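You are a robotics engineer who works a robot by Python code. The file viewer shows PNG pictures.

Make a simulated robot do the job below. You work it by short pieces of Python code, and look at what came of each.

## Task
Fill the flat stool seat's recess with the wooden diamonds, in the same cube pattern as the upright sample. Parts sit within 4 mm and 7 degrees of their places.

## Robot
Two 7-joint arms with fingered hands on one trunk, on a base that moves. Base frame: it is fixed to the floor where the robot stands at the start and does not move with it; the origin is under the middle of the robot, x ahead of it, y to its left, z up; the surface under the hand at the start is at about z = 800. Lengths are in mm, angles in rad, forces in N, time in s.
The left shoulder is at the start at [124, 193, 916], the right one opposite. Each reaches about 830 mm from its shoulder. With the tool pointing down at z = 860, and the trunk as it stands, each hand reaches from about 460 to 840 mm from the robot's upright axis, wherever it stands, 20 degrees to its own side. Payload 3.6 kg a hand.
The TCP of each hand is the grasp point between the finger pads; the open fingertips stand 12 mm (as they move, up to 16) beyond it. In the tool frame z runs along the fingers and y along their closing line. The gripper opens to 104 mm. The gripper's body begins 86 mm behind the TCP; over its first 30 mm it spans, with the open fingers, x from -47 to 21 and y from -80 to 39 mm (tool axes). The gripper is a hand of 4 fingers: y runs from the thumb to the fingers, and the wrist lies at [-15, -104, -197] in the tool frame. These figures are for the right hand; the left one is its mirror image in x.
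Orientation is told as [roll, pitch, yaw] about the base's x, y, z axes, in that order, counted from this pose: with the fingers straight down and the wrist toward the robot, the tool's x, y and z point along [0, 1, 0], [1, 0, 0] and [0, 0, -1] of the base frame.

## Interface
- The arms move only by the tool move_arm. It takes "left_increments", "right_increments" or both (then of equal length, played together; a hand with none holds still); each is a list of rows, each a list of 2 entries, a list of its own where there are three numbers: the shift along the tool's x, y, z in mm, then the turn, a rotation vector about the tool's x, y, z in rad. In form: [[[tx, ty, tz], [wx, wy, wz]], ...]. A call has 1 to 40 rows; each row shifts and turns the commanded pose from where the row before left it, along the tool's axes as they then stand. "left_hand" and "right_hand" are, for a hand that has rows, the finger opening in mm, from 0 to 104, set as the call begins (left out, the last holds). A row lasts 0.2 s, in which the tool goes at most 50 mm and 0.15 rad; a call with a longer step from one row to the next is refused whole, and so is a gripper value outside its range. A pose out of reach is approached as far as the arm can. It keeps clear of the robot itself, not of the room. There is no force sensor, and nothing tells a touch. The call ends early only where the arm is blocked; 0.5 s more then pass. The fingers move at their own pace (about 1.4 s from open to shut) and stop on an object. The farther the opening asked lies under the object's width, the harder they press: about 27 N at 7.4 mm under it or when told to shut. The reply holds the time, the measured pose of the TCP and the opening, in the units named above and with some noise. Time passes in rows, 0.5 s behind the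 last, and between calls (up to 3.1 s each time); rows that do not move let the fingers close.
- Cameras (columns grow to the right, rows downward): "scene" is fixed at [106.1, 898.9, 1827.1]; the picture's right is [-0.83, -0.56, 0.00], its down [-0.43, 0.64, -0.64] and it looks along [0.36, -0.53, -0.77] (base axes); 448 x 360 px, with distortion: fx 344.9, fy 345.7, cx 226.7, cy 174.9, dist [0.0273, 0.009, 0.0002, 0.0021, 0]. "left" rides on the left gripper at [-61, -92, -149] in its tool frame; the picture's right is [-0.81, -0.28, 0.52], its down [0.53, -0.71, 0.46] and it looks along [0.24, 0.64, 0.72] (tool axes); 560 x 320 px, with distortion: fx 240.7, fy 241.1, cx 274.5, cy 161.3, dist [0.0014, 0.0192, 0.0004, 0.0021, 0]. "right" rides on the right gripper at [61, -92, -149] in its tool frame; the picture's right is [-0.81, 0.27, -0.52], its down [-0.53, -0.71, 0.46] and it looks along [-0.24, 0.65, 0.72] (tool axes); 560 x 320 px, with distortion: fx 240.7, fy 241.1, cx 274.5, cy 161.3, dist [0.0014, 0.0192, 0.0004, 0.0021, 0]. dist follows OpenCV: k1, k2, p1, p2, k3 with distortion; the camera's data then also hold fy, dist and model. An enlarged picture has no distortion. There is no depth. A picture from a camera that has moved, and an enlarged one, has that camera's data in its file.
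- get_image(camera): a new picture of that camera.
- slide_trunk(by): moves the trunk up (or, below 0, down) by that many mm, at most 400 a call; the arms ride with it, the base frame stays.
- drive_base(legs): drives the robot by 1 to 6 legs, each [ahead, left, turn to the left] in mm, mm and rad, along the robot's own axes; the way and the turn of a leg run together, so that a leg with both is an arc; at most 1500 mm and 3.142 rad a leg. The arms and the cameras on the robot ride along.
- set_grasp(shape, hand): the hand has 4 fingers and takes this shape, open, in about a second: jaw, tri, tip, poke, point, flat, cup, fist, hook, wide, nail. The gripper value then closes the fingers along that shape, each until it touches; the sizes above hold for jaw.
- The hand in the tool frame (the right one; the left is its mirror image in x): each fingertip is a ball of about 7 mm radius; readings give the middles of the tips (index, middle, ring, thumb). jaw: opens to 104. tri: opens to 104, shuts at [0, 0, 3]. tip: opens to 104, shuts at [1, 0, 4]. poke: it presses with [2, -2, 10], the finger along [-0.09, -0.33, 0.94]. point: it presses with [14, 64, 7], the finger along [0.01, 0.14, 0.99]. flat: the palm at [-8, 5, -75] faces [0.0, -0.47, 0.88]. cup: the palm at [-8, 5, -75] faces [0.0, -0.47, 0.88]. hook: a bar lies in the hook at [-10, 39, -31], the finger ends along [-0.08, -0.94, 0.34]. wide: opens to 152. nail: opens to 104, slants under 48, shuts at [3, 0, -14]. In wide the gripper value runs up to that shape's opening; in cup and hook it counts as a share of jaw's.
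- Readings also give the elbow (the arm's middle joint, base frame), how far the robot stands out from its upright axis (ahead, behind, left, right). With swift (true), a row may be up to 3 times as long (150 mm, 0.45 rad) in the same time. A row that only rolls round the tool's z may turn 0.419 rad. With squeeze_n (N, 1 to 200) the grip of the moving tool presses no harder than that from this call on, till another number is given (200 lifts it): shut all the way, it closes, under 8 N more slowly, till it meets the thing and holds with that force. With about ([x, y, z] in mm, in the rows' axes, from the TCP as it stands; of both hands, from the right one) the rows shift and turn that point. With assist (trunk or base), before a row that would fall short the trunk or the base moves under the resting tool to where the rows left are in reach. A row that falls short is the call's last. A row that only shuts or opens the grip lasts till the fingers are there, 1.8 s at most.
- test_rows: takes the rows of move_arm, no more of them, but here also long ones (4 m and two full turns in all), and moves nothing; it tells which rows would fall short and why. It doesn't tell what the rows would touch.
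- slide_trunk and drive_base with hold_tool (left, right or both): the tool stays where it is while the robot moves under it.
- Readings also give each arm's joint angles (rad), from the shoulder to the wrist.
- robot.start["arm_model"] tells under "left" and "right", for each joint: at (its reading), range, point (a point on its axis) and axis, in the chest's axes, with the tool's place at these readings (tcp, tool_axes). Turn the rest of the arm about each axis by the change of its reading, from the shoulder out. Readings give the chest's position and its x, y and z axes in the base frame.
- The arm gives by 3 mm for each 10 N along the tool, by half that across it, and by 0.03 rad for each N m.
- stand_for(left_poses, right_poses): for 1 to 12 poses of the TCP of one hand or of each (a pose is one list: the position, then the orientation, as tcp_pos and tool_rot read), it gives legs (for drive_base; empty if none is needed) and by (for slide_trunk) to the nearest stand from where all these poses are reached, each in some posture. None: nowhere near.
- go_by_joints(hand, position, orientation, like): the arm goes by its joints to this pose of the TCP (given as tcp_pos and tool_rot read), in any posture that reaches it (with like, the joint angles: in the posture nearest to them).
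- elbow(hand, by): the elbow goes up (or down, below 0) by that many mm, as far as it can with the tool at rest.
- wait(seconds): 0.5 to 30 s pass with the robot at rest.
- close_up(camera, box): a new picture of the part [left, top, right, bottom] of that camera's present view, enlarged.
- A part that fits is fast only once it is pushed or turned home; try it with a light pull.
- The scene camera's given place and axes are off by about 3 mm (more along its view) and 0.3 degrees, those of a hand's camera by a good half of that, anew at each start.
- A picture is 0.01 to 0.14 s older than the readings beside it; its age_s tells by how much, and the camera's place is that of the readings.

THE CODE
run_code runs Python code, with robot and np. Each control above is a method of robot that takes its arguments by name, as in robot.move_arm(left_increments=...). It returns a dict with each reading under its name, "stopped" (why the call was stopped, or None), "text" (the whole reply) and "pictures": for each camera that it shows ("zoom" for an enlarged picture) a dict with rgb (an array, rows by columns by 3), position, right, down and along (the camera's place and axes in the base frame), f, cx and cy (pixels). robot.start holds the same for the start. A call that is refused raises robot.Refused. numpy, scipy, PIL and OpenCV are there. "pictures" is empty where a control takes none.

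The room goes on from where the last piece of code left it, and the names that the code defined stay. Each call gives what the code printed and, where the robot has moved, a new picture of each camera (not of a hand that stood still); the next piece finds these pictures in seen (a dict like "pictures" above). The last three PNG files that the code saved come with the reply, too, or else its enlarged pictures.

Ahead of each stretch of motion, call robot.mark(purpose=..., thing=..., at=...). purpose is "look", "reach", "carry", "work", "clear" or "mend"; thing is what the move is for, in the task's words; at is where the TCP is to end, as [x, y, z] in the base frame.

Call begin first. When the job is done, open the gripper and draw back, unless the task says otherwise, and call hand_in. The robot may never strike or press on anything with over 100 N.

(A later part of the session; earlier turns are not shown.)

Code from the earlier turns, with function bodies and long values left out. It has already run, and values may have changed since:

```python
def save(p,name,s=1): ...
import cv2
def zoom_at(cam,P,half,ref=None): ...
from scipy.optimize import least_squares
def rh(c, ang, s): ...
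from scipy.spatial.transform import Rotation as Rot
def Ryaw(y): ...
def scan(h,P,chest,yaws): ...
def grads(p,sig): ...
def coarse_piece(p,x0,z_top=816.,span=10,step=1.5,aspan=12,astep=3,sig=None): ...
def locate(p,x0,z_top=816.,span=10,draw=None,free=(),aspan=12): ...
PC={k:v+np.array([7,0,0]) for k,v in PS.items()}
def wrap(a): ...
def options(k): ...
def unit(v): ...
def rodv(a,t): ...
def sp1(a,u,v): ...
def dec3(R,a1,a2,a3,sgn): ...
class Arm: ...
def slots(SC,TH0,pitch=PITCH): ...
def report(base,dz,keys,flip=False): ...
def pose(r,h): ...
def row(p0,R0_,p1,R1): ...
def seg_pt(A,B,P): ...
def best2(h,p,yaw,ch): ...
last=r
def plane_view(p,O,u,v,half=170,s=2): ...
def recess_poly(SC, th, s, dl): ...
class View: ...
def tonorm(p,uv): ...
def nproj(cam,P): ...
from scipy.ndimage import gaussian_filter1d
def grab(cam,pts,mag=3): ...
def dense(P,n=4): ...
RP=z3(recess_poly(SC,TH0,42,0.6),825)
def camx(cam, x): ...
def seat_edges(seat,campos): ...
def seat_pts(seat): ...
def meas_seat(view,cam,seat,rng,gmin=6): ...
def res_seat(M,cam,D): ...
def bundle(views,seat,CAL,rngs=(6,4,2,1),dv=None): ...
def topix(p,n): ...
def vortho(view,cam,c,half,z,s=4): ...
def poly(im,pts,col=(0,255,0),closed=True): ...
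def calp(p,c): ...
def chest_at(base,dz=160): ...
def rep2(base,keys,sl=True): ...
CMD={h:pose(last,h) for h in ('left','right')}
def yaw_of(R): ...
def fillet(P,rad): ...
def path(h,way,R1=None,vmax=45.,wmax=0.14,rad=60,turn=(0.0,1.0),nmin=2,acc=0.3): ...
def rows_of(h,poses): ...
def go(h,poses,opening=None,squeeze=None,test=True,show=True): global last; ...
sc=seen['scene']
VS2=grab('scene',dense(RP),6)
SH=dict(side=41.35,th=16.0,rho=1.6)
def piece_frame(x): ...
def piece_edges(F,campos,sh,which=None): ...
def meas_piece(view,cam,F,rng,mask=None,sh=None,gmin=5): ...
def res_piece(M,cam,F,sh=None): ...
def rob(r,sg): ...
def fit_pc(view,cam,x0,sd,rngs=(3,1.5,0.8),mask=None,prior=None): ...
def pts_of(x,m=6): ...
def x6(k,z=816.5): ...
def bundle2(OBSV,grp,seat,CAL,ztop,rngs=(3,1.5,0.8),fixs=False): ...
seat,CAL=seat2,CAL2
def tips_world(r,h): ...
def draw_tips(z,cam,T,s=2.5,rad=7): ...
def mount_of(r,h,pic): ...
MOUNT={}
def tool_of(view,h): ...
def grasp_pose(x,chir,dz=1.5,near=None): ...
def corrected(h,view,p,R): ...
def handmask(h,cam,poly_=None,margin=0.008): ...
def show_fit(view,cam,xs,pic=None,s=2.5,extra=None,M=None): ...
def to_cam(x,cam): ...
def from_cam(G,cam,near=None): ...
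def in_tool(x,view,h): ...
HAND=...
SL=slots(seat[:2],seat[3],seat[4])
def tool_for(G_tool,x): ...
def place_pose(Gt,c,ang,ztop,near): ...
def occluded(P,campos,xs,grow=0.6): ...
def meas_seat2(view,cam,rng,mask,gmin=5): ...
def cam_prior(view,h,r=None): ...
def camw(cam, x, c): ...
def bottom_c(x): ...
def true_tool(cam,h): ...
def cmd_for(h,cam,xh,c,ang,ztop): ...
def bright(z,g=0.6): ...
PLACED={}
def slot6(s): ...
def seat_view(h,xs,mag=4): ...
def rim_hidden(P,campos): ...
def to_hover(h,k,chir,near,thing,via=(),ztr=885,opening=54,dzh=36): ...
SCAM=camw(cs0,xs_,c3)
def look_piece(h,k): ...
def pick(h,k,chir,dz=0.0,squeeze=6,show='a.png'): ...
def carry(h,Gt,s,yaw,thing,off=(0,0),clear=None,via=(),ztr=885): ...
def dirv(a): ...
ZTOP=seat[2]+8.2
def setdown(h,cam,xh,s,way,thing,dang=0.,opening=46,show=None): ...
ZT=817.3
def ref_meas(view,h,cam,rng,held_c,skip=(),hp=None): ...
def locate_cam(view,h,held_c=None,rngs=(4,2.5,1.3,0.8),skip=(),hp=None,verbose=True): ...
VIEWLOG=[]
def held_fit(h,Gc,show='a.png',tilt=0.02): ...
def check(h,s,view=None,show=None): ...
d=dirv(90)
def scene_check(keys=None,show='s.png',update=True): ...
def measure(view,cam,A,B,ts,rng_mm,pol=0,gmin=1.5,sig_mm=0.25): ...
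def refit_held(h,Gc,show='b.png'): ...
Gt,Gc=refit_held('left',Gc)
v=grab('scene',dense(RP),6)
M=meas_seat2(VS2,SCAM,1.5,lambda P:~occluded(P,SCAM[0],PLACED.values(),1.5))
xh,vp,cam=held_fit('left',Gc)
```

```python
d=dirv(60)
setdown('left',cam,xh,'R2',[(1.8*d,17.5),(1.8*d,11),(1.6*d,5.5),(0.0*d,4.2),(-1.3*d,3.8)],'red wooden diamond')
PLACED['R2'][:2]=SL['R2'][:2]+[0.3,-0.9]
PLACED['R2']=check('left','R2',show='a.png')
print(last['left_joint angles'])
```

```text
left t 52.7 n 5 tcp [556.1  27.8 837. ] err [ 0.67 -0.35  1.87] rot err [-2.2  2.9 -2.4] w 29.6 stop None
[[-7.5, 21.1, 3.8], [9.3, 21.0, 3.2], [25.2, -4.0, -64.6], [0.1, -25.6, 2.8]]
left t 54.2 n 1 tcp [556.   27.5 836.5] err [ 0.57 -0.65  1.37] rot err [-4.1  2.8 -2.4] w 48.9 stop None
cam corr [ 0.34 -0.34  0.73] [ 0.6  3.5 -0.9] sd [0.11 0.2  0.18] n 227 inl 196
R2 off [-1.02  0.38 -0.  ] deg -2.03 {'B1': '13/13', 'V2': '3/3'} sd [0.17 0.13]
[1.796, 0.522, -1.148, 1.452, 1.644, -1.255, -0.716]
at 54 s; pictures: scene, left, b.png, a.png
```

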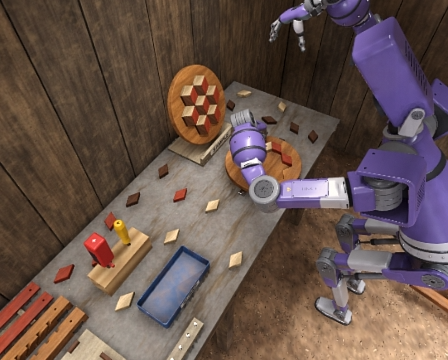

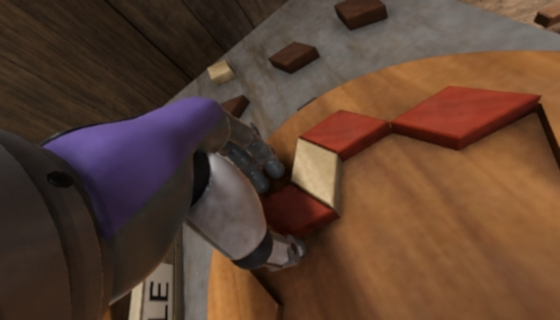

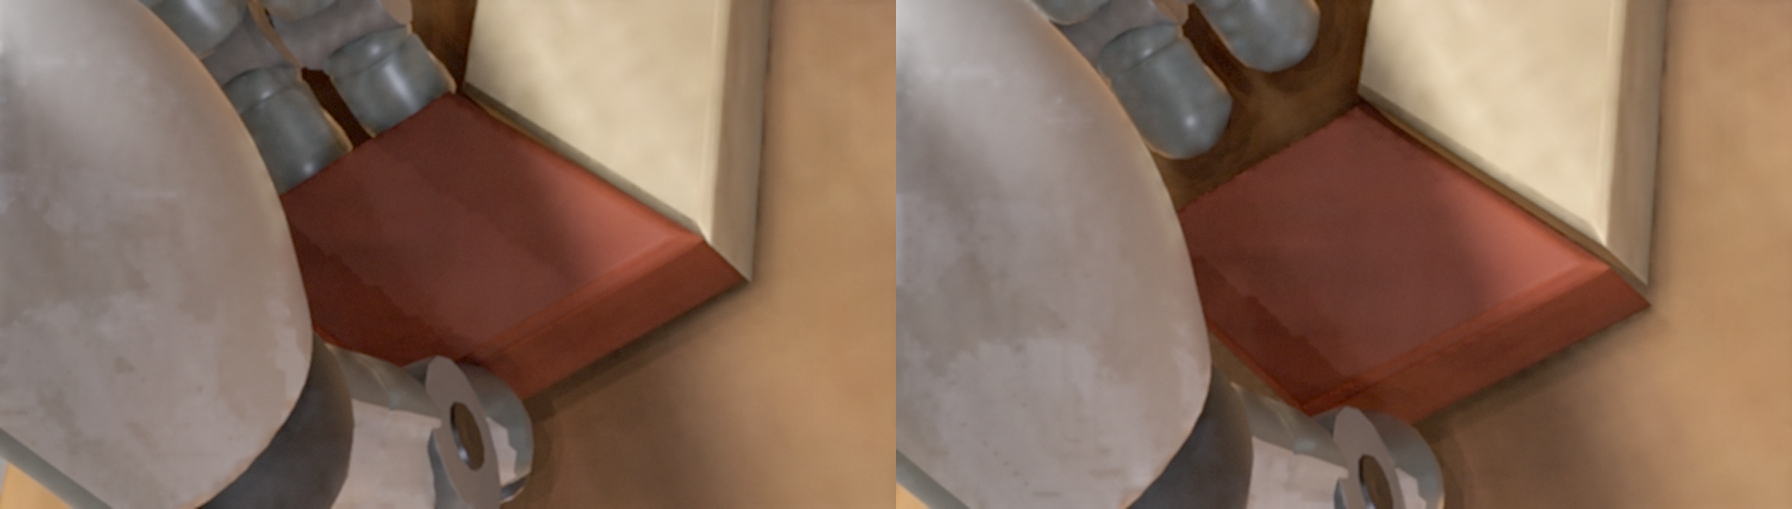

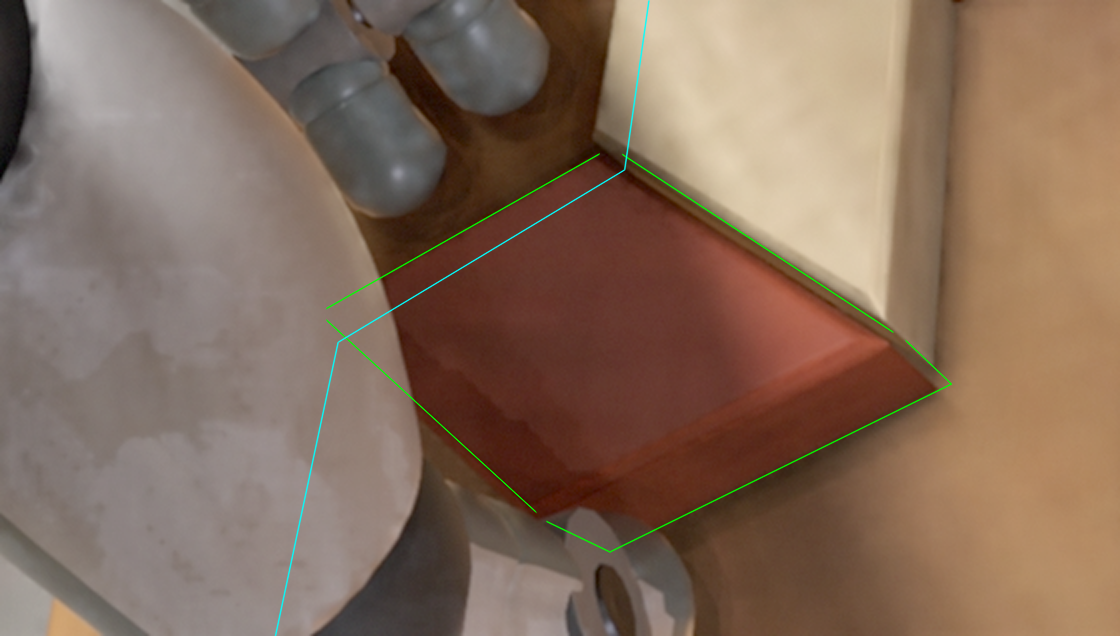

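```python
PLACED['R2'][:2]=SL['R2'][:2]+[0.6,0.0]; PLACED['R2'][3]=SL['R2'][2]-0.02
r=to_hover('left','r1',-1,-34,'red wooden diamond')
scene_check()
rep2((0,0,0),['d4','d5','d6','d7','l7'],False); print([round(best2('right',np.r_[PC['d7'][:2],817],y,chest_at((0,0,0))),2) for y in (-123,57,-3)])
```

```text
left t 57.3 n 13 tcp [666.4 376.3 854.9] err [ 1.43 -1.27  1.6 ] rot err [ 0.8 -0.6 -2.2] w 53.7 stop None
R7 off [ 0.66 -1.05] deg -0.34 B0:-0.00(19) B1:0.05(17) T2:-0.02(19) T3:0.02(19) sd [0.07 0.08]
R5 off [-0.03 -1.07] deg -0.07 B0:0.23(3) B1:0.06(19) T2:0.02(19) T3:0.10(19) sd [0.1  0.08]
L5 off [ 0.39 -0.99] deg -0.64 B0:-0.15(19) T1:-0.06(19) T2:-0.07(19) B3:-0.27(5) sd [0.06 0.11]
R2 off [-0.31  0.07] deg -1.62 B0:0.11(19) B1:0.07(19) T2:0.85(16) T3:0.08(19) sd [0.1  0.08]
STAND (0, 0, 0)
d4 [ 701. -121.] +  31:-0.09 - -28: 0.74
d5 [ 605. -156.] + -52: 0.48 -  67:-0.50 --112: 0.27
d6 [ 492. -174.] +  83: 0.06 + -96: 0.33 -  23: 0.32
d7 [ 402. -171.] +  57:-0.01 +-122: 0.31 -  -2:-1.00
l7 [ 600. -266.] +  69:-0.50 +-110: 0.29 -   9: 0.56
[np.float64(0.31), np.float64(-0.01), -1]
at 57 s; pictures: scene, left, s.png
```

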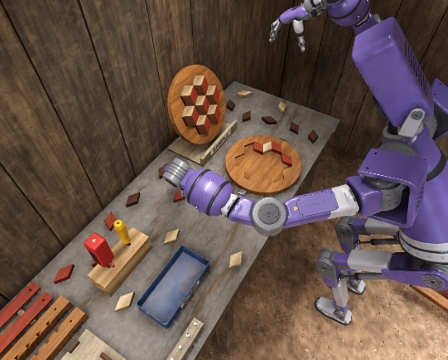

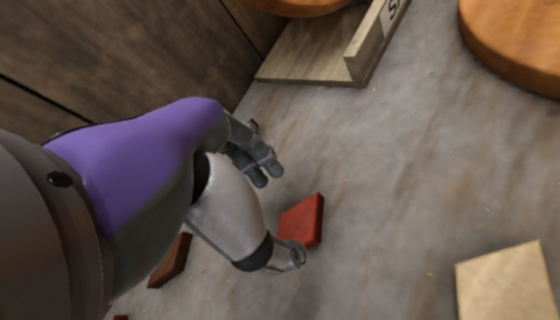

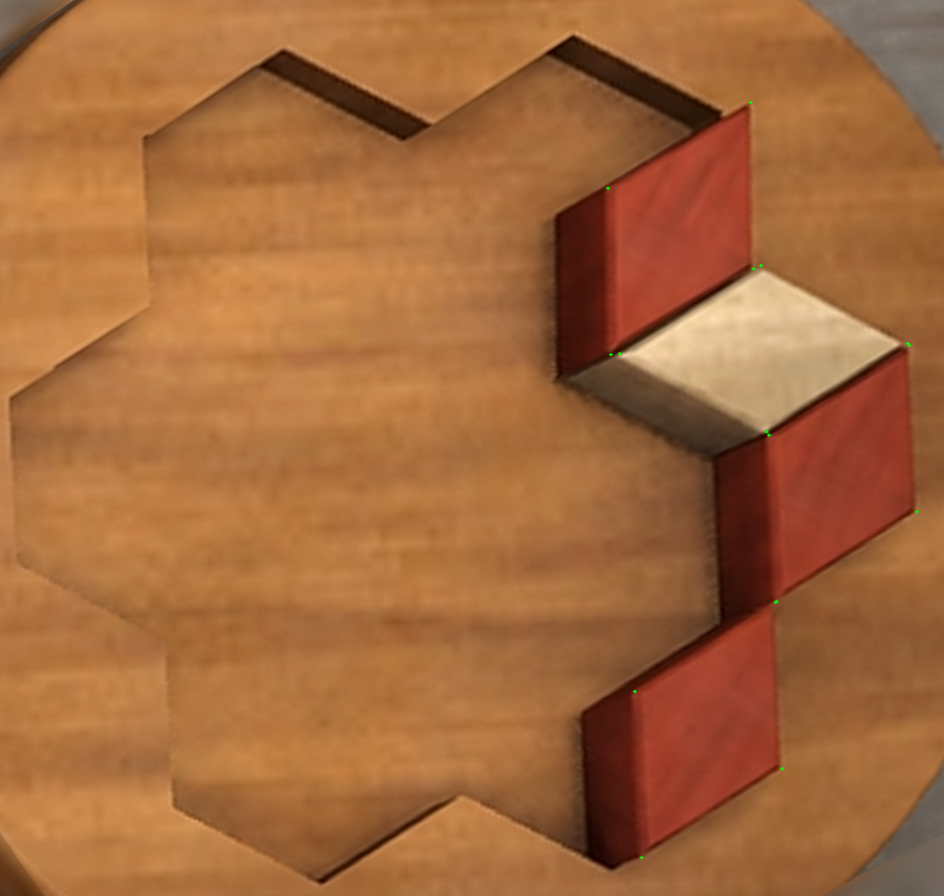

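```python
for h,(p,R),(p2,R2),(pc,Rc),cam in VIEWLOG:
    pt,Rt=true_tool(cam,h); print('read-cmd',(p-pc).round(1),'pic-cmd',(p2-pc).round(1),'vis-cmd',(pt-pc).round(1),(Rot.from_matrix(Rt@Rc.T).as_rotvec()*1000).round(1),(Rot.from_matrix(R2@Rc.T).as_rotvec()*1000).round(1))
MOUNT['right']=(MOUNT['left'][0]*[-1,1,1],MOUNT['right'][1])
k='d5'; p,R=grasp_pose(x6(k,ZT),+1,near=np.radians(-52))
robot.mark(purpose='reach',thing='dark wooden diamond',at=p.tolist())
r=robot.set_grasp(shape='tri',hand='right'); last=r
CMD['right']=(pose(r,'right')[0],Ryaw(0))
r=go('right',path('right',[[p[0],p[1],930],[p[0],p[1],ZT+36]],R,rad=100,turn=(0,0.9)),opening=54)
print(r['right_fingertips'],r['right_joint angles'])
x,v,cam,z=look_piece('right',k)
save(show_fit(v,cam,[x],dict(z,rgb=bright(z)),2),'a.png')
T=tips_world(last,'right')[[0,1,3]]; z=zoom_at('right',T[:2].mean(0),60,seen['right']); save(draw_tips(dict(z,rgb=bright(z)),cam,T,2),'b.png')
```

```text
read-cmd [0.4 0.1 2.1] pic-cmd [-0.6 -0.6 -0.4] vis-cmd [-0.7 -2.   2.4] [ 5.1 -3.8 -3.2] [-0.1 -2.  -3.5]
read-cmd [-0.6 -2.8  2.4] pic-cmd [-0.4 -1.6  1.8] vis-cmd [ 0.4 -1.8  2.3] [-3.7  4.9  3.7] [-4.   0.6  4.7]
right t 60.9 n 11 tcp [ 608.3 -153.5  852.1] err [-0.39  0.21 -1.2 ] rot err [-2.6  1.8 -1.3] w 53.4 stop None
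[[9.3, 33.6, 3.5], [-9.0, 33.7, 3.4], [-24.1, -7.2, -55.5], [-0.2, -34.3, 3.2]] [2.129, 0.506, -1.625, 1.581, -2.189, 1.765, -1.19]
d5 seen [ 603.23 -156.36  818.12] 7.92 vs map [-1.9  0.1] {'B0': '19/19', 'V0': '4/4', 'B1': '6/6', 'T2': '9/9', 'T3': '19/19'}
at 61 s; pictures: scene, right, a.png, b.png
```

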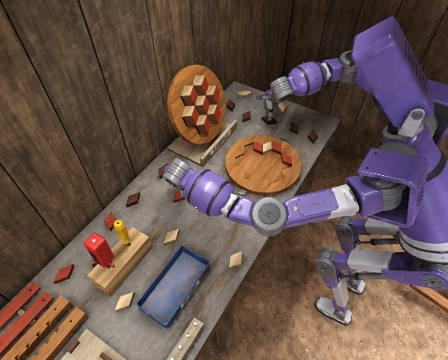

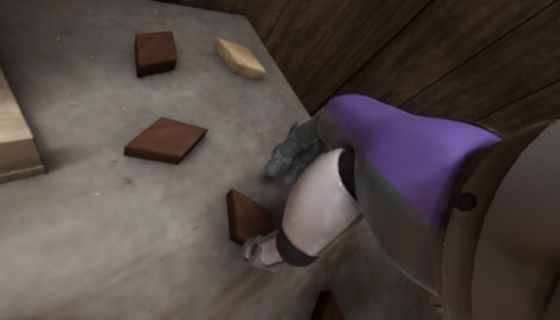

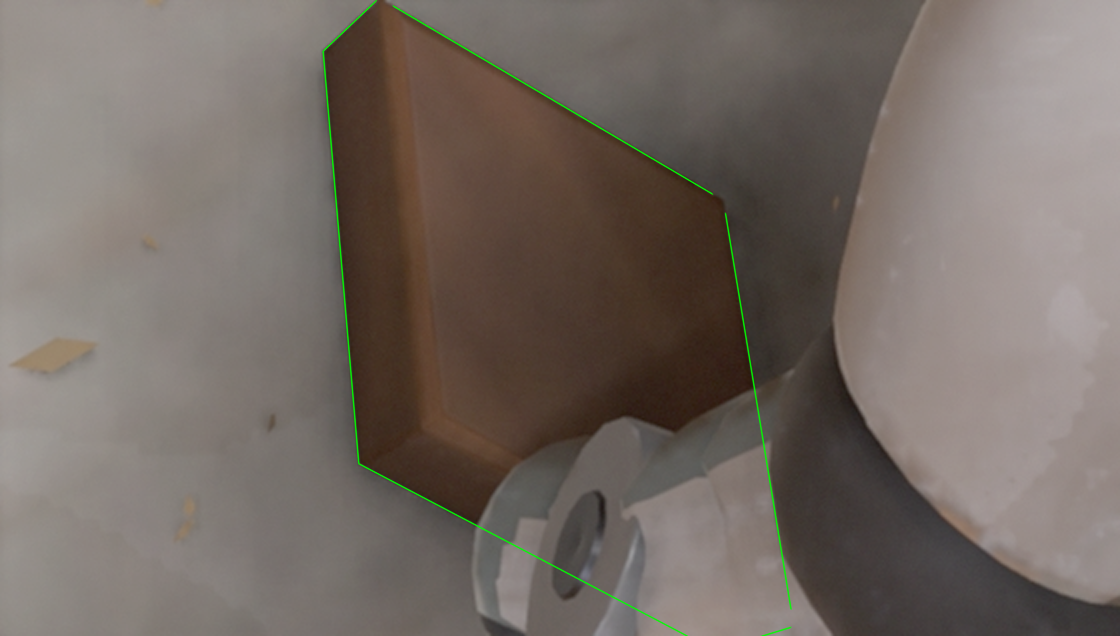

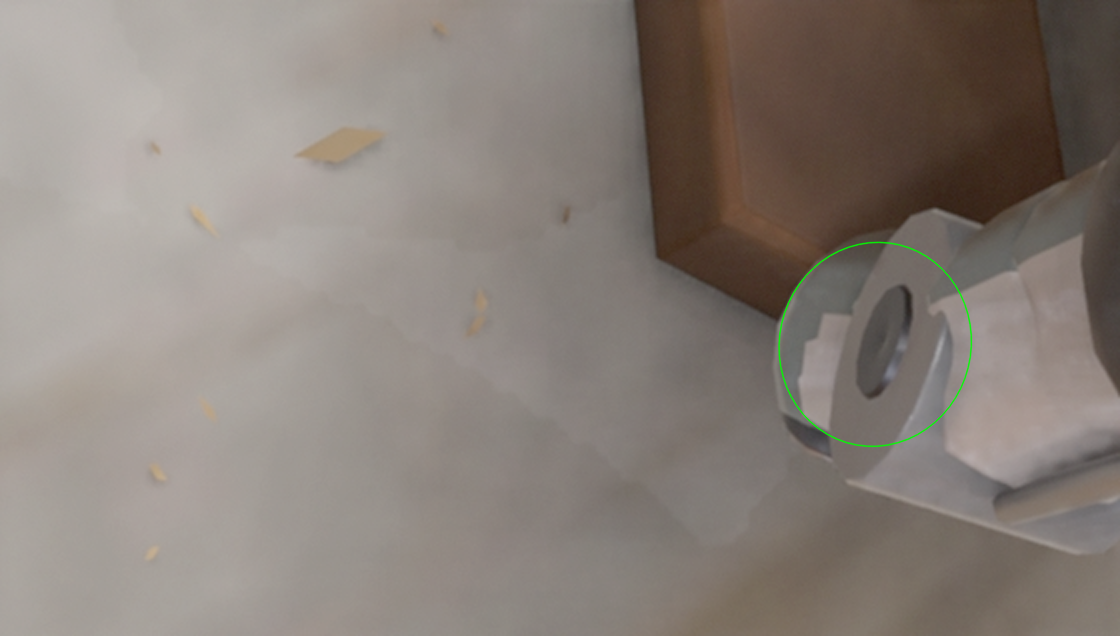

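```python
def path(h,way,R1=None,vmax=45.,wmax=0.14,rad=60,turn=(0.0,1.0),nmin=2,acc=0.3,dec=None):
    p0,Rs=CMD[h]; R1=Rs if R1 is None else R1; dec=dec or acc
    P=fillet([p0]+list(way),rad); s=np.r_[0,np.cumsum(np.linalg.norm(np.diff(P,axis=0),axis=1))]+np.arange(len(P))*1e-9
    rv=Rot.from_matrix(Rs.T@R1).as_rotvec()
    tt=np.linspace(0,1,401); vel=np.minimum(1,np.minimum(tt/acc+0.12,(1-tt)/dec+0.04)); U=np.r_[0,np.cumsum((vel[1:]+vel[:-1])/2)]; U/=U[-1]
    for n in range(nmin,41):
        u=np.interp(np.arange(n+1)/n,tt,U); Q=np.stack([np.interp(u*s[-1],s,P[:,k]) for k in range(3)],1)
        w=np.clip((u-turn[0])/(turn[1]-turn[0]),0,1)
        if np.linalg.norm(np.diff(Q,axis=0),axis=1).max()<=vmax and (np.diff(w)*np.linalg.norm(rv)).max()<=wmax: break
    return [(Q[i],Rs@Rot.from_rotvec(rv*w[i]).as_matrix()) for i in range(1,n+1)]
def carry(h,Gt,s,yaw,thing,off=(0,0),clear=None,via=(),ztr=885):
    zt=(ZTOP+SH['th']+3) if clear is None else clear
    p,R=place_pose(Gt,SL[s][:2]+np.array(off),SL[s][2],zt,np.radians(yaw)); p0=CMD[h][0]
    robot.mark(purpose='carry',thing=thing,at=[p[0],p[1],p[2]-zt+ZTOP+3])
    r=go(h,path(h,[[p0[0],p0[1],ztr]]+list(via)+[[p[0],p[1],ztr],p],R,rad=45,turn=(0.08,0.9),acc=0.25,dec=0.42)); print(r[h+'_fingertips'],r[h+'_joint angles'])
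def offs(xh,s): print('offset now',(bottom_c(xh)[:2]-SL[s][:2]).round(2),'deg',np.degrees(wrap(2*(xh[3]-SL[s][2]))/2).round(2),'bottom over tops',(xh[2]-SH['th']-ZTOP).round(2))
Gt,Gc=pick('right','d5',+1,dz=0.3,squeeze=6,show='b.png')
carry('right',Gt,'D7',-28,'dark wooden diamond',off=3*dirv(30),clear=ZTOP+SH['th']+4)
xh,vp,cam=held_fit('right',Gc); offs(xh,'D7')
```

```text
d5 seen [ 603.23 -156.35  818.13] 7.92 vs map [-1.9  0.1] {'B0': '19/19', 'V0': '4/4', 'B1': '6/6', 'T2': '9/9', 'T3': '19/19'}
right t 61.9 n 3 tcp [ 607.8 -153.2  819.6] err [ 0.59  1.09 -0.54] rot err [-2.5  3.1  1.1] w 53.4 stop None
right t 63.6 n 1 tcp [ 607.5 -153.2  819.8] err [ 0.29  1.09 -0.34] rot err [-2.5  3.1  1.1] w 28.5 stop None
[[8.9, 21.4, 4.9], [-8.0, 21.9, 4.1], [-24.9, -6.9, -59.8], [0.6, -25.9, 2.8]]
held [ 603.8  -156.07  818.32] 8.83 {'B0': '19/19', 'V0': '4/4', 'B1': '1/1', 'T3': '19/19'} in tool [-4.88 -0.04  1.76]
right t 66.2 n 11 tcp [428.7  66.7 855.5] err [ 0.32  2.1  -0.2 ] rot err [-1.8  0.9 -0.8] w 29.1 stop None
[[8.9, 21.4, 4.9], [-8.6, 20.9, 3.7], [-24.8, -5.9, -66.1], [0.0, -26.2, 2.5]] [2.377, 0.007, -1.829, 1.957, -1.887, 1.745, -0.717]
cam corr [ 0.79 -0.23 -0.41] [ 1.2 -1.5 -0.8] sd [0.09 0.09 0.23] n 305 inl 267
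   T0:0.2 F0:-0.1 T1:0.1 F1:-0.1 T2:-0.1 T3:0.1 F3:-0.1 T4:-0.0 T5:-0.1 T6:0.0 T7:0.0 T8:0.1 T16:0.1 F16:-0.1 T17:-0.0 F17:-0.1 | L5.B0:0.1 L5.T2:0.4 L5.T3:0.4 R2.T0:0.6 R2.B1:0.2 R2.B2:0.1 R2.T3:0.1
held [426.29  62.54 853.55] 32.34 slip [-0.28  0.43  0.13] [-0.24 -0.47  0.07] {'B0': '19/19', 'V0': '4/4', 'B1': '1/1', 'T3': '19/19'} sd [0.29 0.21 0.38]
offset now [2.8  3.76] deg -0.3 bottom over tops 3.62
at 66 s; pictures: scene, right, b.png, a.png
```

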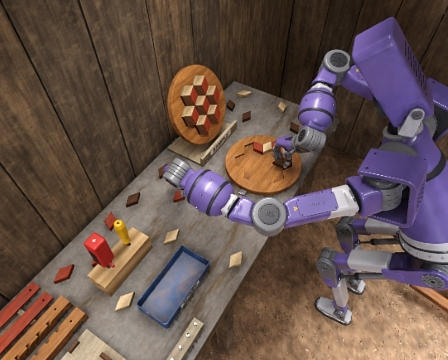

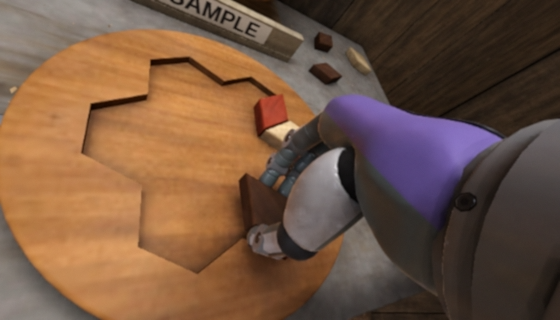

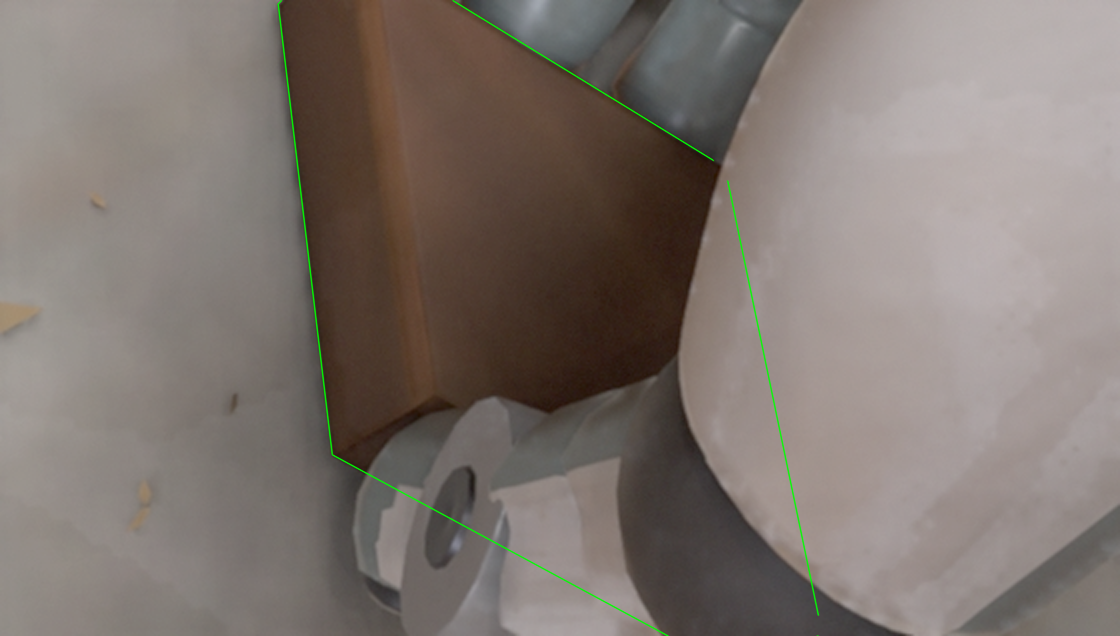

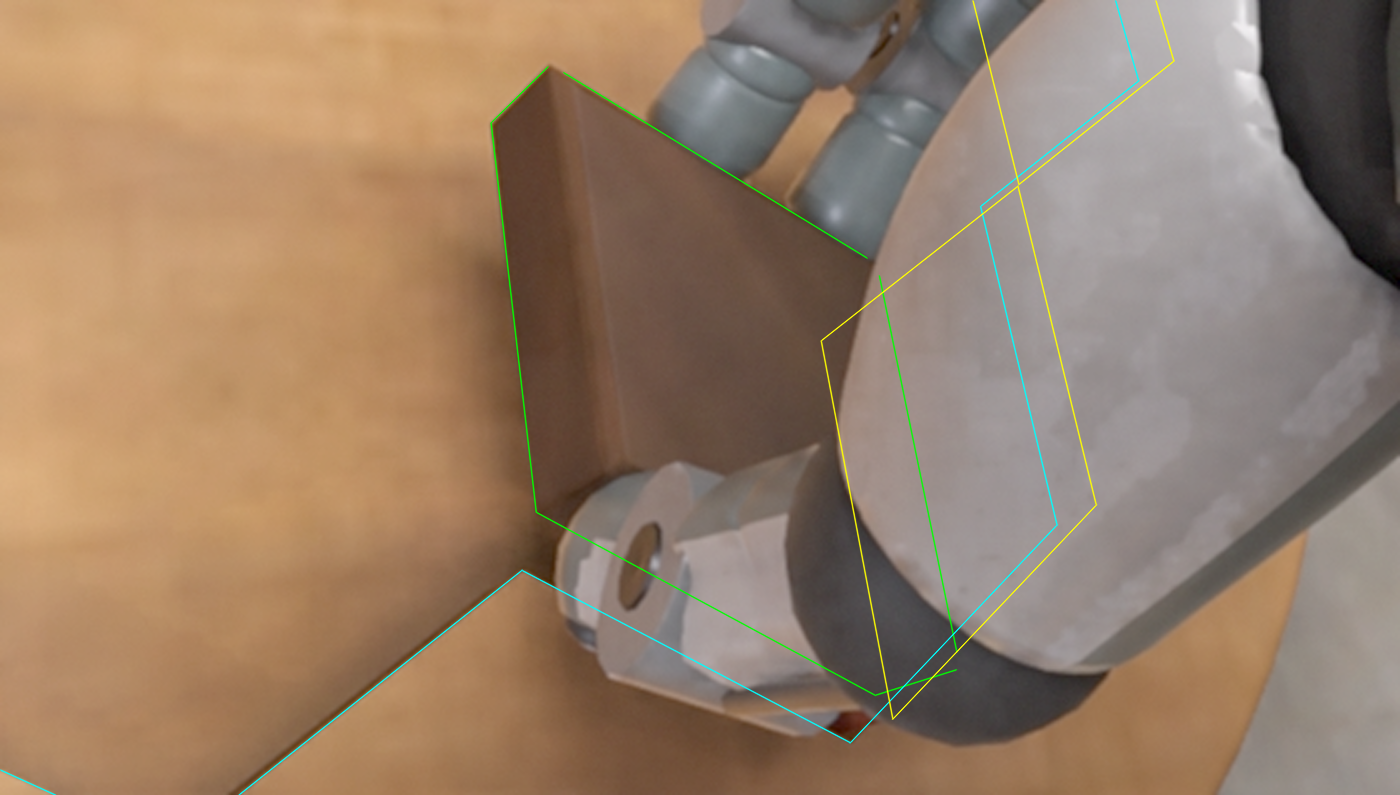

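```python
d=dirv(30)
setdown('right',cam,xh,'D7',[(3.2*d,17.5),(3.2*d,11),(2.8*d,4.5),(0.0*d,2.4),(-3.0*d,2.0)],'dark wooden diamond')
PLACED['D7'][:2]=SL['D7'][:2]+[-0.5,-0.8]
r=to_hover('right','l7',-1,9,'light wooden diamond')
scene_check()
```

```text
right t 67.7 n 5 tcp [425.2  60.2 838.7] err [2.16 0.96 0.82] rot err [-0.5 -3.1  1. ] w 30.4 stop None
[[8.6, 21.0, 3.9], [-9.1, 21.4, 3.7], [-24.8, -5.9, -66.1], [0.9, -25.3, 2.4]]
right t 69.0 n 1 tcp [422.5  59.7 838.7] err [-0.54  0.46  0.82] rot err [-0.5 -0.9  6. ] w 45.9 stop None
right t 72.1 n 13 tcp [ 602.1 -269.7  853. ] err [ 1.19  0.41 -0.3 ] rot err [-1.7  3.8 -3. ] w 53.2 stop None
R7 off [-0.14 -1.1 ] deg -0.24 B0:0.01(14) T2:-0.02(19) T3:-0.00(19) sd [0.09 0.11]
R5 off [ 0.   -1.09] deg -0.08 B0:0.31(2) B1:0.07(19) T2:0.03(19) T3:0.07(19) sd [0.1  0.08]
L5 off [ 0.41 -1.  ] deg -0.72 B0:-0.15(19) T1:-0.05(19) T2:-0.08(19) B3:-0.23(3) sd [0.06 0.11]
R2 off [-0.42  0.07] deg -1.45 B0:0.15(19) B1:0.10(19) T2:0.64(19) T3:0.10(19) sd [0.1  0.09]
D7 off [-0.33 -0.76] deg 0.19 B0:-0.03(19) T2:-0.05(19) T3:0.00(19) sd [0.1  0.08]
at 72 s; pictures: scene, right, b.png, s.png
```

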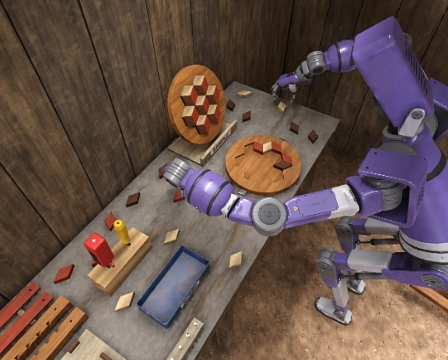

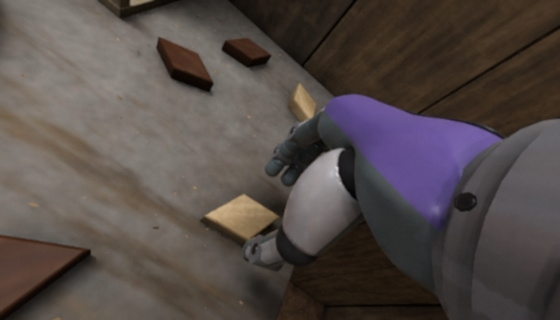

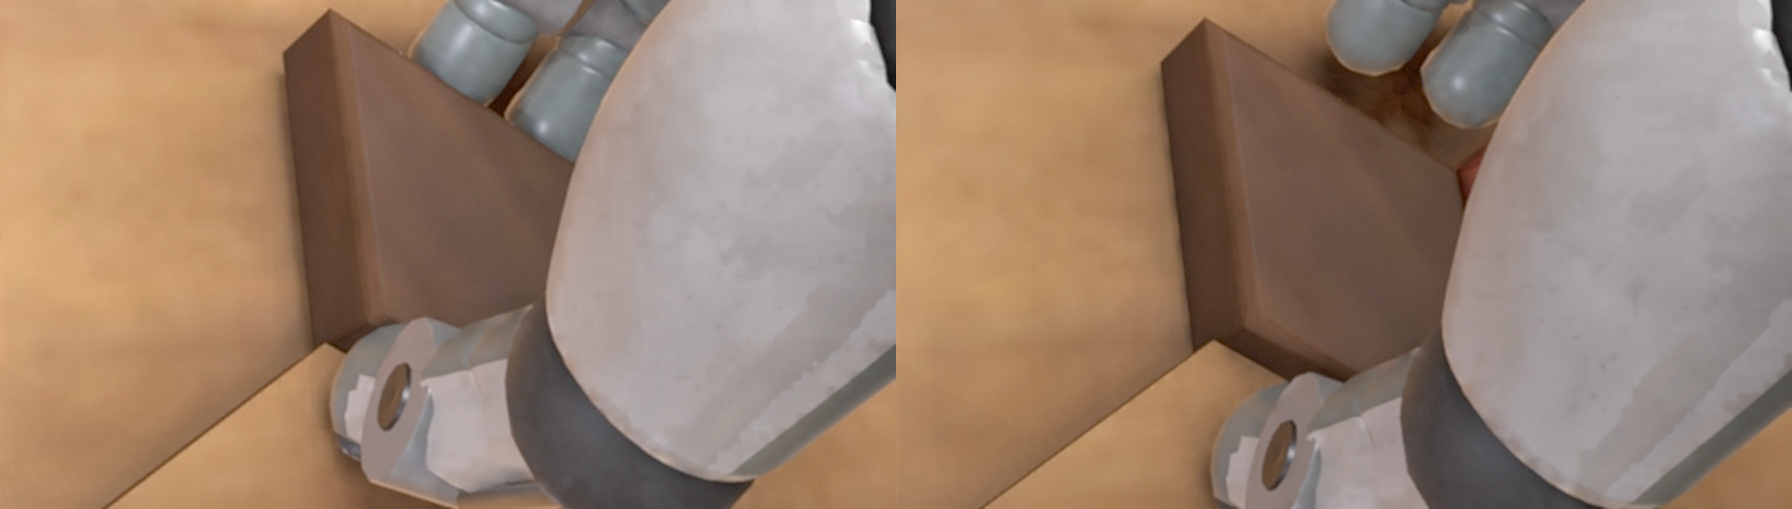

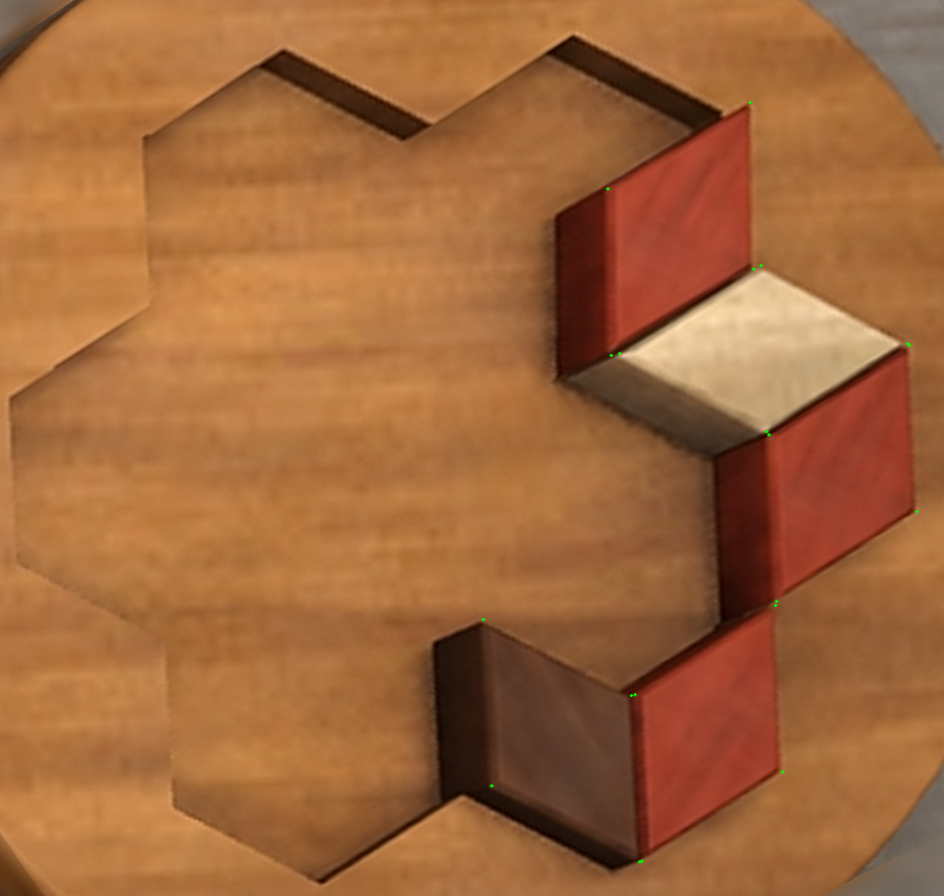

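```python
camR=VIEWLOG[-1][4]; vS=grab('scene',dense(RP),6); c3=true_tool(camR,'right')[0]; D=seat_pts(seat)
ks=['L5','R2']; hm=handmask('right',camR,HAND,0.02)
def mk(s,c,extra=None):
    oth=[q for k,q in PLACED.items() if k!=s]
    return lambda P:(extra(P) if extra else True)&~occluded(P,c[0],oth,0.0)&~rim_hidden(P,c[0])
MR={s:[m for m in meas_piece(vp,camR,piece_frame(PLACED[s]),1.2,mk(s,camR,hm)) if m[0][0]!='V'] for s in ks}
MS={s:[m for m in meas_piece(vS,SCAM,piece_frame(PLACED[s]),1.4,mk(s,SCAM)) if m[0][0]!='V'] for s in ks}
MRs=meas_seat2(vp,camR,1.0,lambda P:hm(P)&~occluded(P,camR[0],[xh]+list(PLACED.values()),1.5))
def f(y):
    sh=dict(side=y[0],th=y[1],rho=y[2]); c=camw(camR,y[4:10],c3); out=[rob(res_seat(MRs,c,D),0.15)]
    for i,s in enumerate(ks):
        F=piece_frame([y[10+3*i],y[11+3*i],y[3],y[12+3*i],0,0]); out+=[rob(res_piece(MR[s],c,F,sh),0.15),rob(res_piece(MS[s],SCAM,F,sh),0.2)]
    return np.concatenate(out+[[(y[0]-41.6)/.15,(y[1]-16.2)/.3,(y[2]-1.8)/.4],y[4:10]/np.r_[1,1,1,.003,.003,.003]])
s=least_squares(f,np.r_[41.6,16.2,1.8,ZTOP,np.zeros(6),PLACED['L5'][[0,1,3]],PLACED['R2'][[0,1,3]]]); y=s.x
print(y[:3],y[3]-seat[2],y[4:10],np.sqrt(np.diag(np.linalg.inv(s.jac.T@s.jac)))[:4])
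for i,k in enumerate(ks): print(k,y[10+3*i:12+3*i]-SL[k][:2],np.degrees(y[12+3*i]-SL[k][2]))
```

```text
[41.654 16.107  1.887] 9.28398635249323 [ 0.085 -0.007 -0.118 -0.    -0.     0.001] [0.107 0.203 0.325 0.273]
L5 [-0.086  0.077] -0.4988954217214131
R2 [-0.706  1.056] -1.926664799808981
at 72 s; pictures: 474_zoom.png
```

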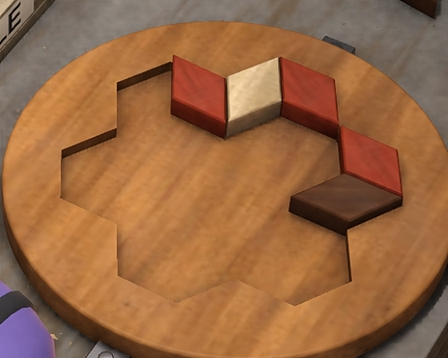

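```python
SH.update(side=41.63,th=16.2,rho=1.85); ZTOP=seat[2]+9.05
for s in PLACED: PLACED[s][2]=ZTOP; PLACED[s][:2]+=[-0.33,0.7]
scene_check(show=None)
Gt,Gc=pick('right','l7',-1,dz=0.3,squeeze=6,show='b.png')
carry('right',Gt,'L2',-28,'light wooden diamond',off=1.5*dirv(30)+2.5*dirv(120),clear=ZTOP+SH['th']+3)
xh,vp,cam=held_fit('right',Gc); offs(xh,'L2')
z=zoom_at('scene',xh[:3],37,sc); vs=View([z]); save(show_fit(vs,SCAM,[xh],z,2.5),'c.png')
```

```text
R7 off [-0.42 -0.34] deg -0.29 B0:0.01(14) T2:-0.02(19) T3:-0.01(19) sd [0.08 0.1 ]
R5 off [-0.29 -0.33] deg -0.05 B0:0.27(2) B1:0.06(19) T2:0.03(19) T3:0.06(19) sd [0.1  0.08]
L5 off [ 0.07 -0.21] deg -0.75 B0:-0.16(18) T1:-0.04(19) T2:-0.08(19) B3:-0.12(2) sd [0.06 0.11]
R2 off [-0.72  0.8 ] deg -1.63 B0:0.12(19) B1:0.05(19) T2:0.77(19) T3:0.07(19) sd [0.1  0.08]
D7 off [-0.6  -0.05] deg 0.19 B0:-0.05(19) T2:-0.05(19) T3:0.01(19) sd [0.1  0.08]
l7 seen [ 601.84 -265.89  818.63] -52.21 vs map [ 1.7 -0.2] {'T0': '19/19', 'T1': '19/19', 'B2': '19/19', 'V2': '4/4', 'T3': '17/19', 'V3': '3/4'}
right t 73.0 n 3 tcp [ 602.4 -271.3  819.7] err [ 0.58 -0.29  0.63] rot err [-0.6  4.   3.4] w 53.2 stop None
right t 74.3 n 1 tcp [ 602.4 -271.2  820. ] err [ 0.58 -0.19  0.93] rot err [-0.6  4.   3.4] w 31.5 stop None
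[[8.7, 21.4, 4.2], [-8.6, 22.0, 4.3], [-24.9, -7.8, -55.6], [0.2, -25.6, 2.6]]
held [ 599.32 -265.43  818.83] -51.52 {'T0': '14/14', 'T1': '19/19', 'B2': '16/16', 'V2': '4/4', 'T3': '3/3'} in tool [ 5.39 -1.5   0.35]
right t 77.4 n 13 tcp [582.1  45.5 852.4] err [ 1.05  0.31 -1.74] rot err [-7.2 -3.   5.3] w 29.3 stop None
[[8.7, 21.4, 4.2], [-8.6, 22.0, 4.3], [-24.9, -5.3, -64.8], [-0.3, -25.3, 3.0]] [2.346, 0.061, -1.901, 1.482, -1.976, 1.494, -1.19]
cam corr [ 0.9  -0.03 -0.86] [ 1.  -0.7  0.7] sd [0.11 0.1  0.17] n 155 inl 141
   T0:0.1 F0:-0.1 T1:0.0 F1:-0.0 T2:0.0 T3:-0.0 | R5.T3:0.0 L5.B0:-0.1 L5.T1:0.1 L5.T2:-0.1 R2.B1:0.1 R2.T2:-0.6
held [584.46  50.88 852.01] -86.45 slip [ 0.9  -0.44  0.29] [0.58 0.03 0.7 ] {'T0': '14/14', 'T1': '19/19', 'B2': '16/16', 'V2': '4/4', 'T3': '2/3'} sd [0.1  0.1  0.27]
offset now [2.05 3.  ] deg 0.91 bottom over tops 1.23
at 77 s; pictures: scene, right, b.png, a.png, c.png
```

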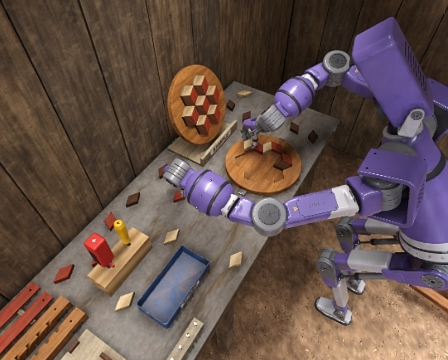

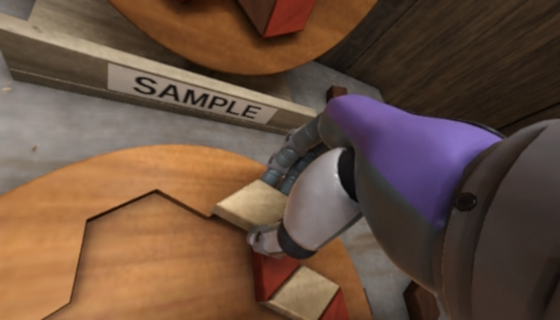

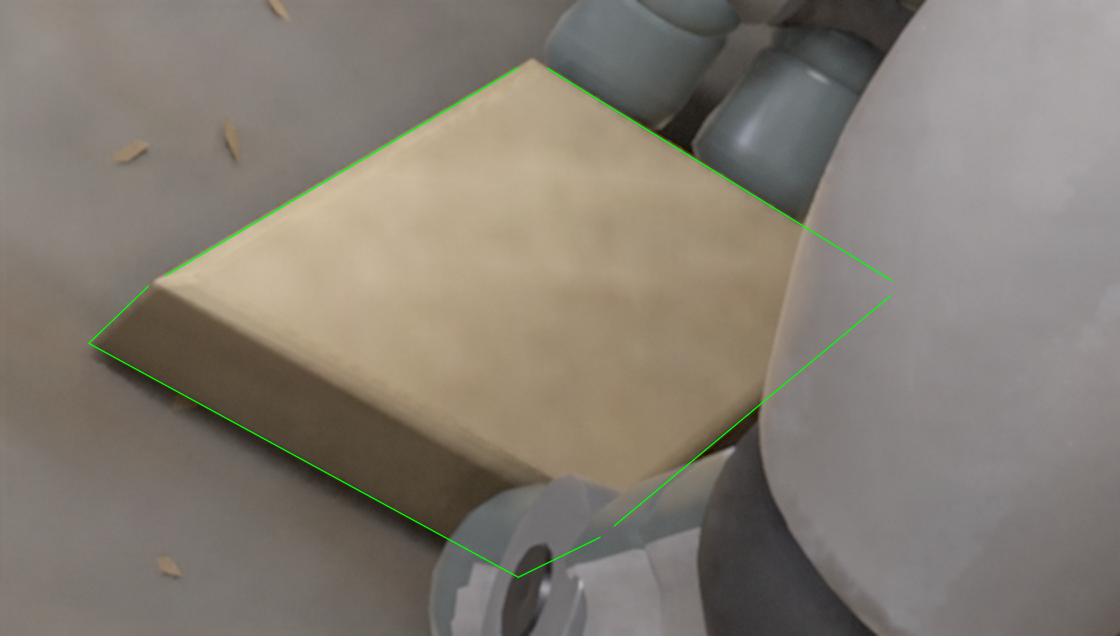

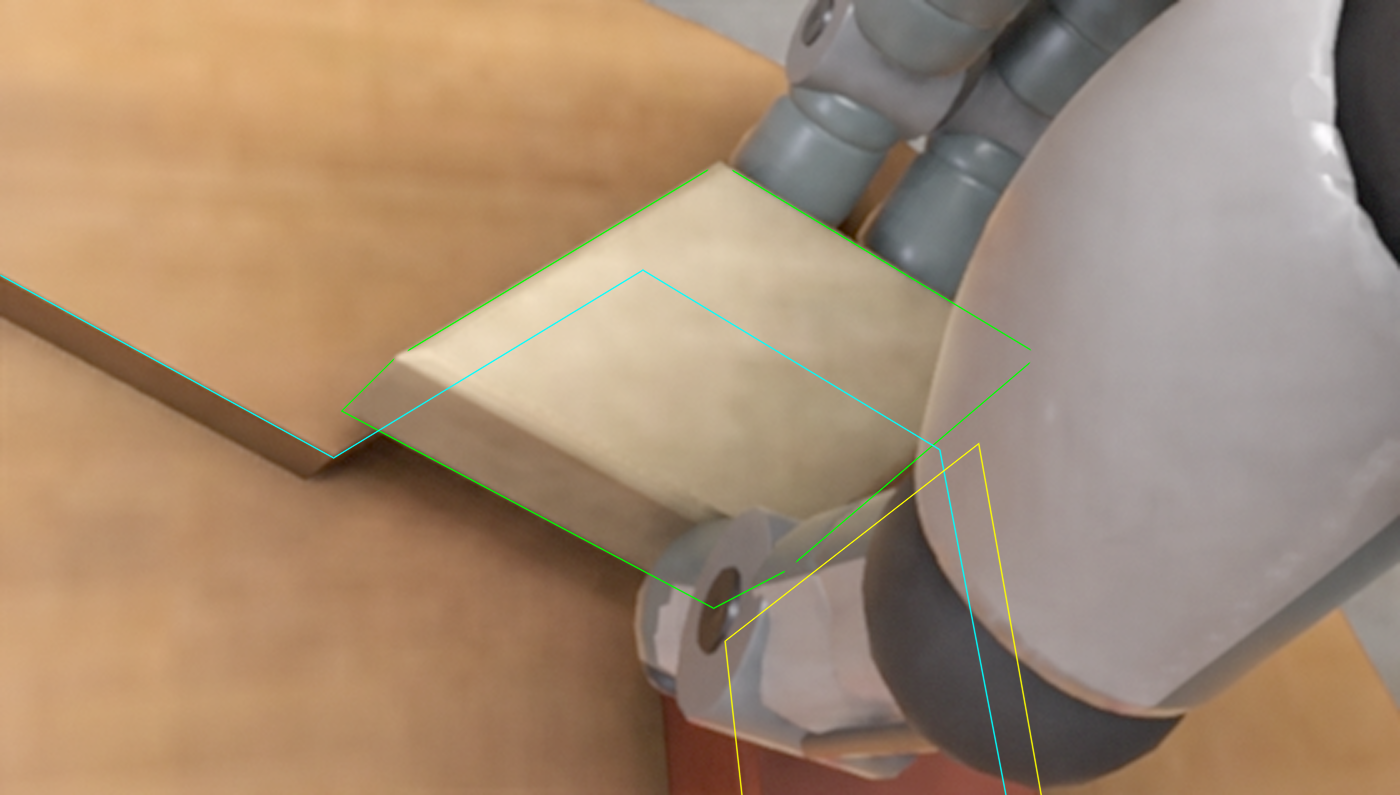

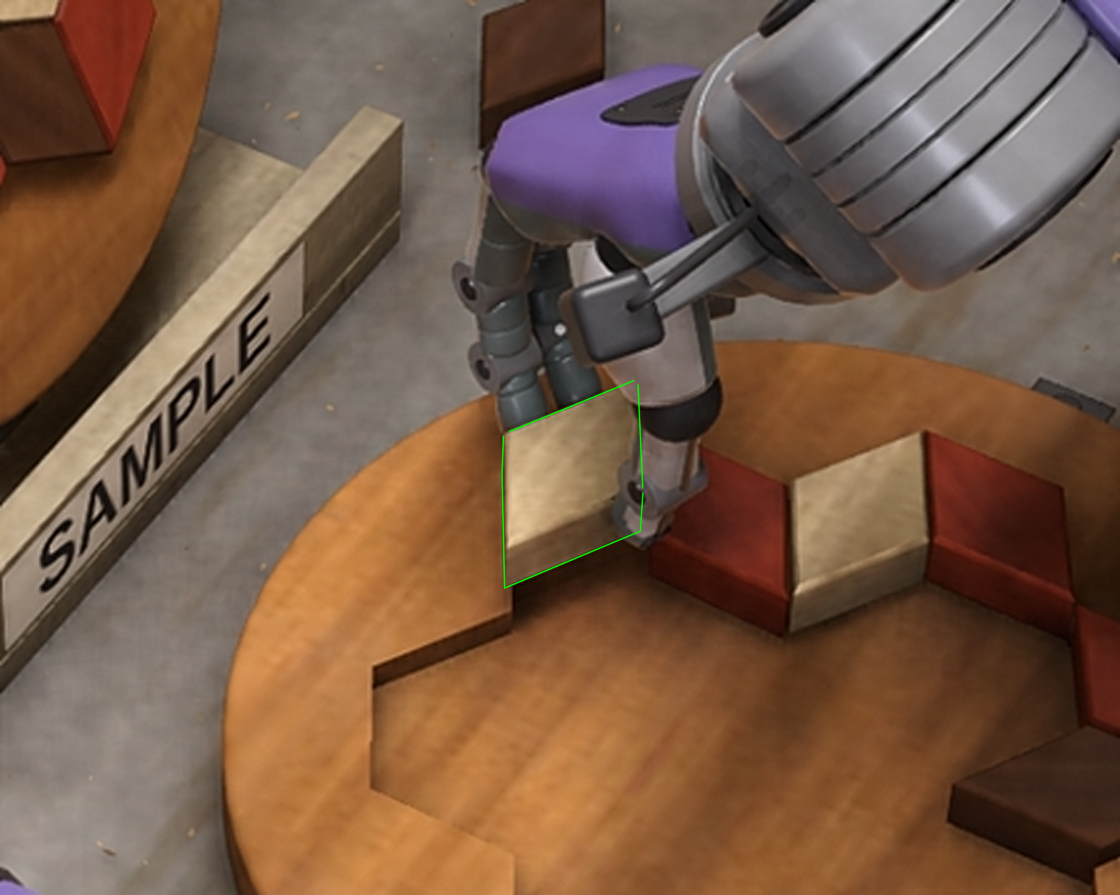

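```python
def steer(h,cam,xh,s,way,dang=0.):
    c=SL[s]; return go(h,[cmd_for(h,cam,xh,c[:2]+np.array(o),c[2]+dang,ZTOP+z) for o,z in way],test=False)
def release(h,s,thing,opening=46,show='b.png'):
    c=SL[s]; z1=zoom_at(h,[c[0],c[1],ZTOP-4],80)
    robot.mark(purpose='clear',thing=thing,at=(CMD[h][0]+[0,0,45]).tolist())
    r=go(h,[CMD[h]],opening=opening)
    z2=zoom_at(h,[c[0],c[1],ZTOP-4],80)
    save(np.hstack([cv2.resize(bright(z),None,fx=1.6,fy=1.6,interpolation=cv2.INTER_CUBIC) for z in (z1,z2)]),show)
    PLACED[s]=slot6(s)
def comp(xh,s,*angs):
    o=bottom_c(xh)[:2]-SL[s][:2]; print('along',{a:round(float(o@dirv(a)),2) for a in angs},'deg',np.degrees(wrap(2*(xh[3]-SL[s][2]))/2).round(2),'top over tops',(xh[2]-ZTOP).round(2),'tilt',np.degrees(xh[4:]).round(1))
n,t=dirv(30),dirv(120); Gc=to_cam(xh,cam)
steer('right',cam,xh,'L2',[(2.0*n+2.5*t,14),(1.6*n+2.5*t,10.3),(0*n+2.5*t,9.8),(-1.5*n+2.5*t,9.6)],dang=-0.005)
xh,vp,cam=held_fit('right',Gc); comp(xh,'L2',30,120,-30)
z=zoom_at('scene',xh[:3],37,sc); vs=View([z]); save(show_fit(vs,SCAM,[xh],z,2.5),'c.png')
scene_check(['R2','L5','R5'],show=None)
```

```text
right t 78.7 n 4 tcp [576.8  43.8 844.2] err [ 0.51  0.27 -2.11] rot err [-0.5 -0.9  5.2] w 30.1 stop None
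cam corr [ 1.57  0.06 -1.17] [-1.  -0.2  1.6] sd [0.09 0.09 0.16] n 156 inl 145
   T0:0.0 F0:-0.1 T1:0.0 F1:-0.0 T2:0.0 T3:0.1 | R5.T3:-0.2 L5.B0:-0.2 L5.T1:0.0 L5.T2:-0.0 R2.B1:-0.7 R2.T2:0.6
held [580.    49.6  843.91] -88.13 slip [-0.24  0.08  0.22] [-0.5  -1.26  0.44] {'T0': '14/14', 'T1': '19/19', 'B2': '15/15', 'V2': '4/4', 'T3': '2/3'} sd [0.1  0.1  0.27]
along {30: -1.41, 120: 2.61, -30: -2.96} deg -0.77 top over tops 9.32 tilt [-1.5  1. ]
R2 off [-1.14  0.26] deg -0.95 B0:-0.35(17) B1:0.06(19) T3:0.09(13) sd [0.14 0.09]
L5 off [-0.19 -0.34] deg -0.7 B0:-0.07(19) T1:-0.05(19) T2:-0.08(19) B3:-0.63(4) sd [0.06 0.11]
R5 off [-0.32 -0.23] deg -0.15 B0:0.05(2) B1:0.11(19) T2:0.05(19) T3:0.06(19) sd [0.1  0.08]
at 79 s; pictures: scene, right, a.png, c.png
```

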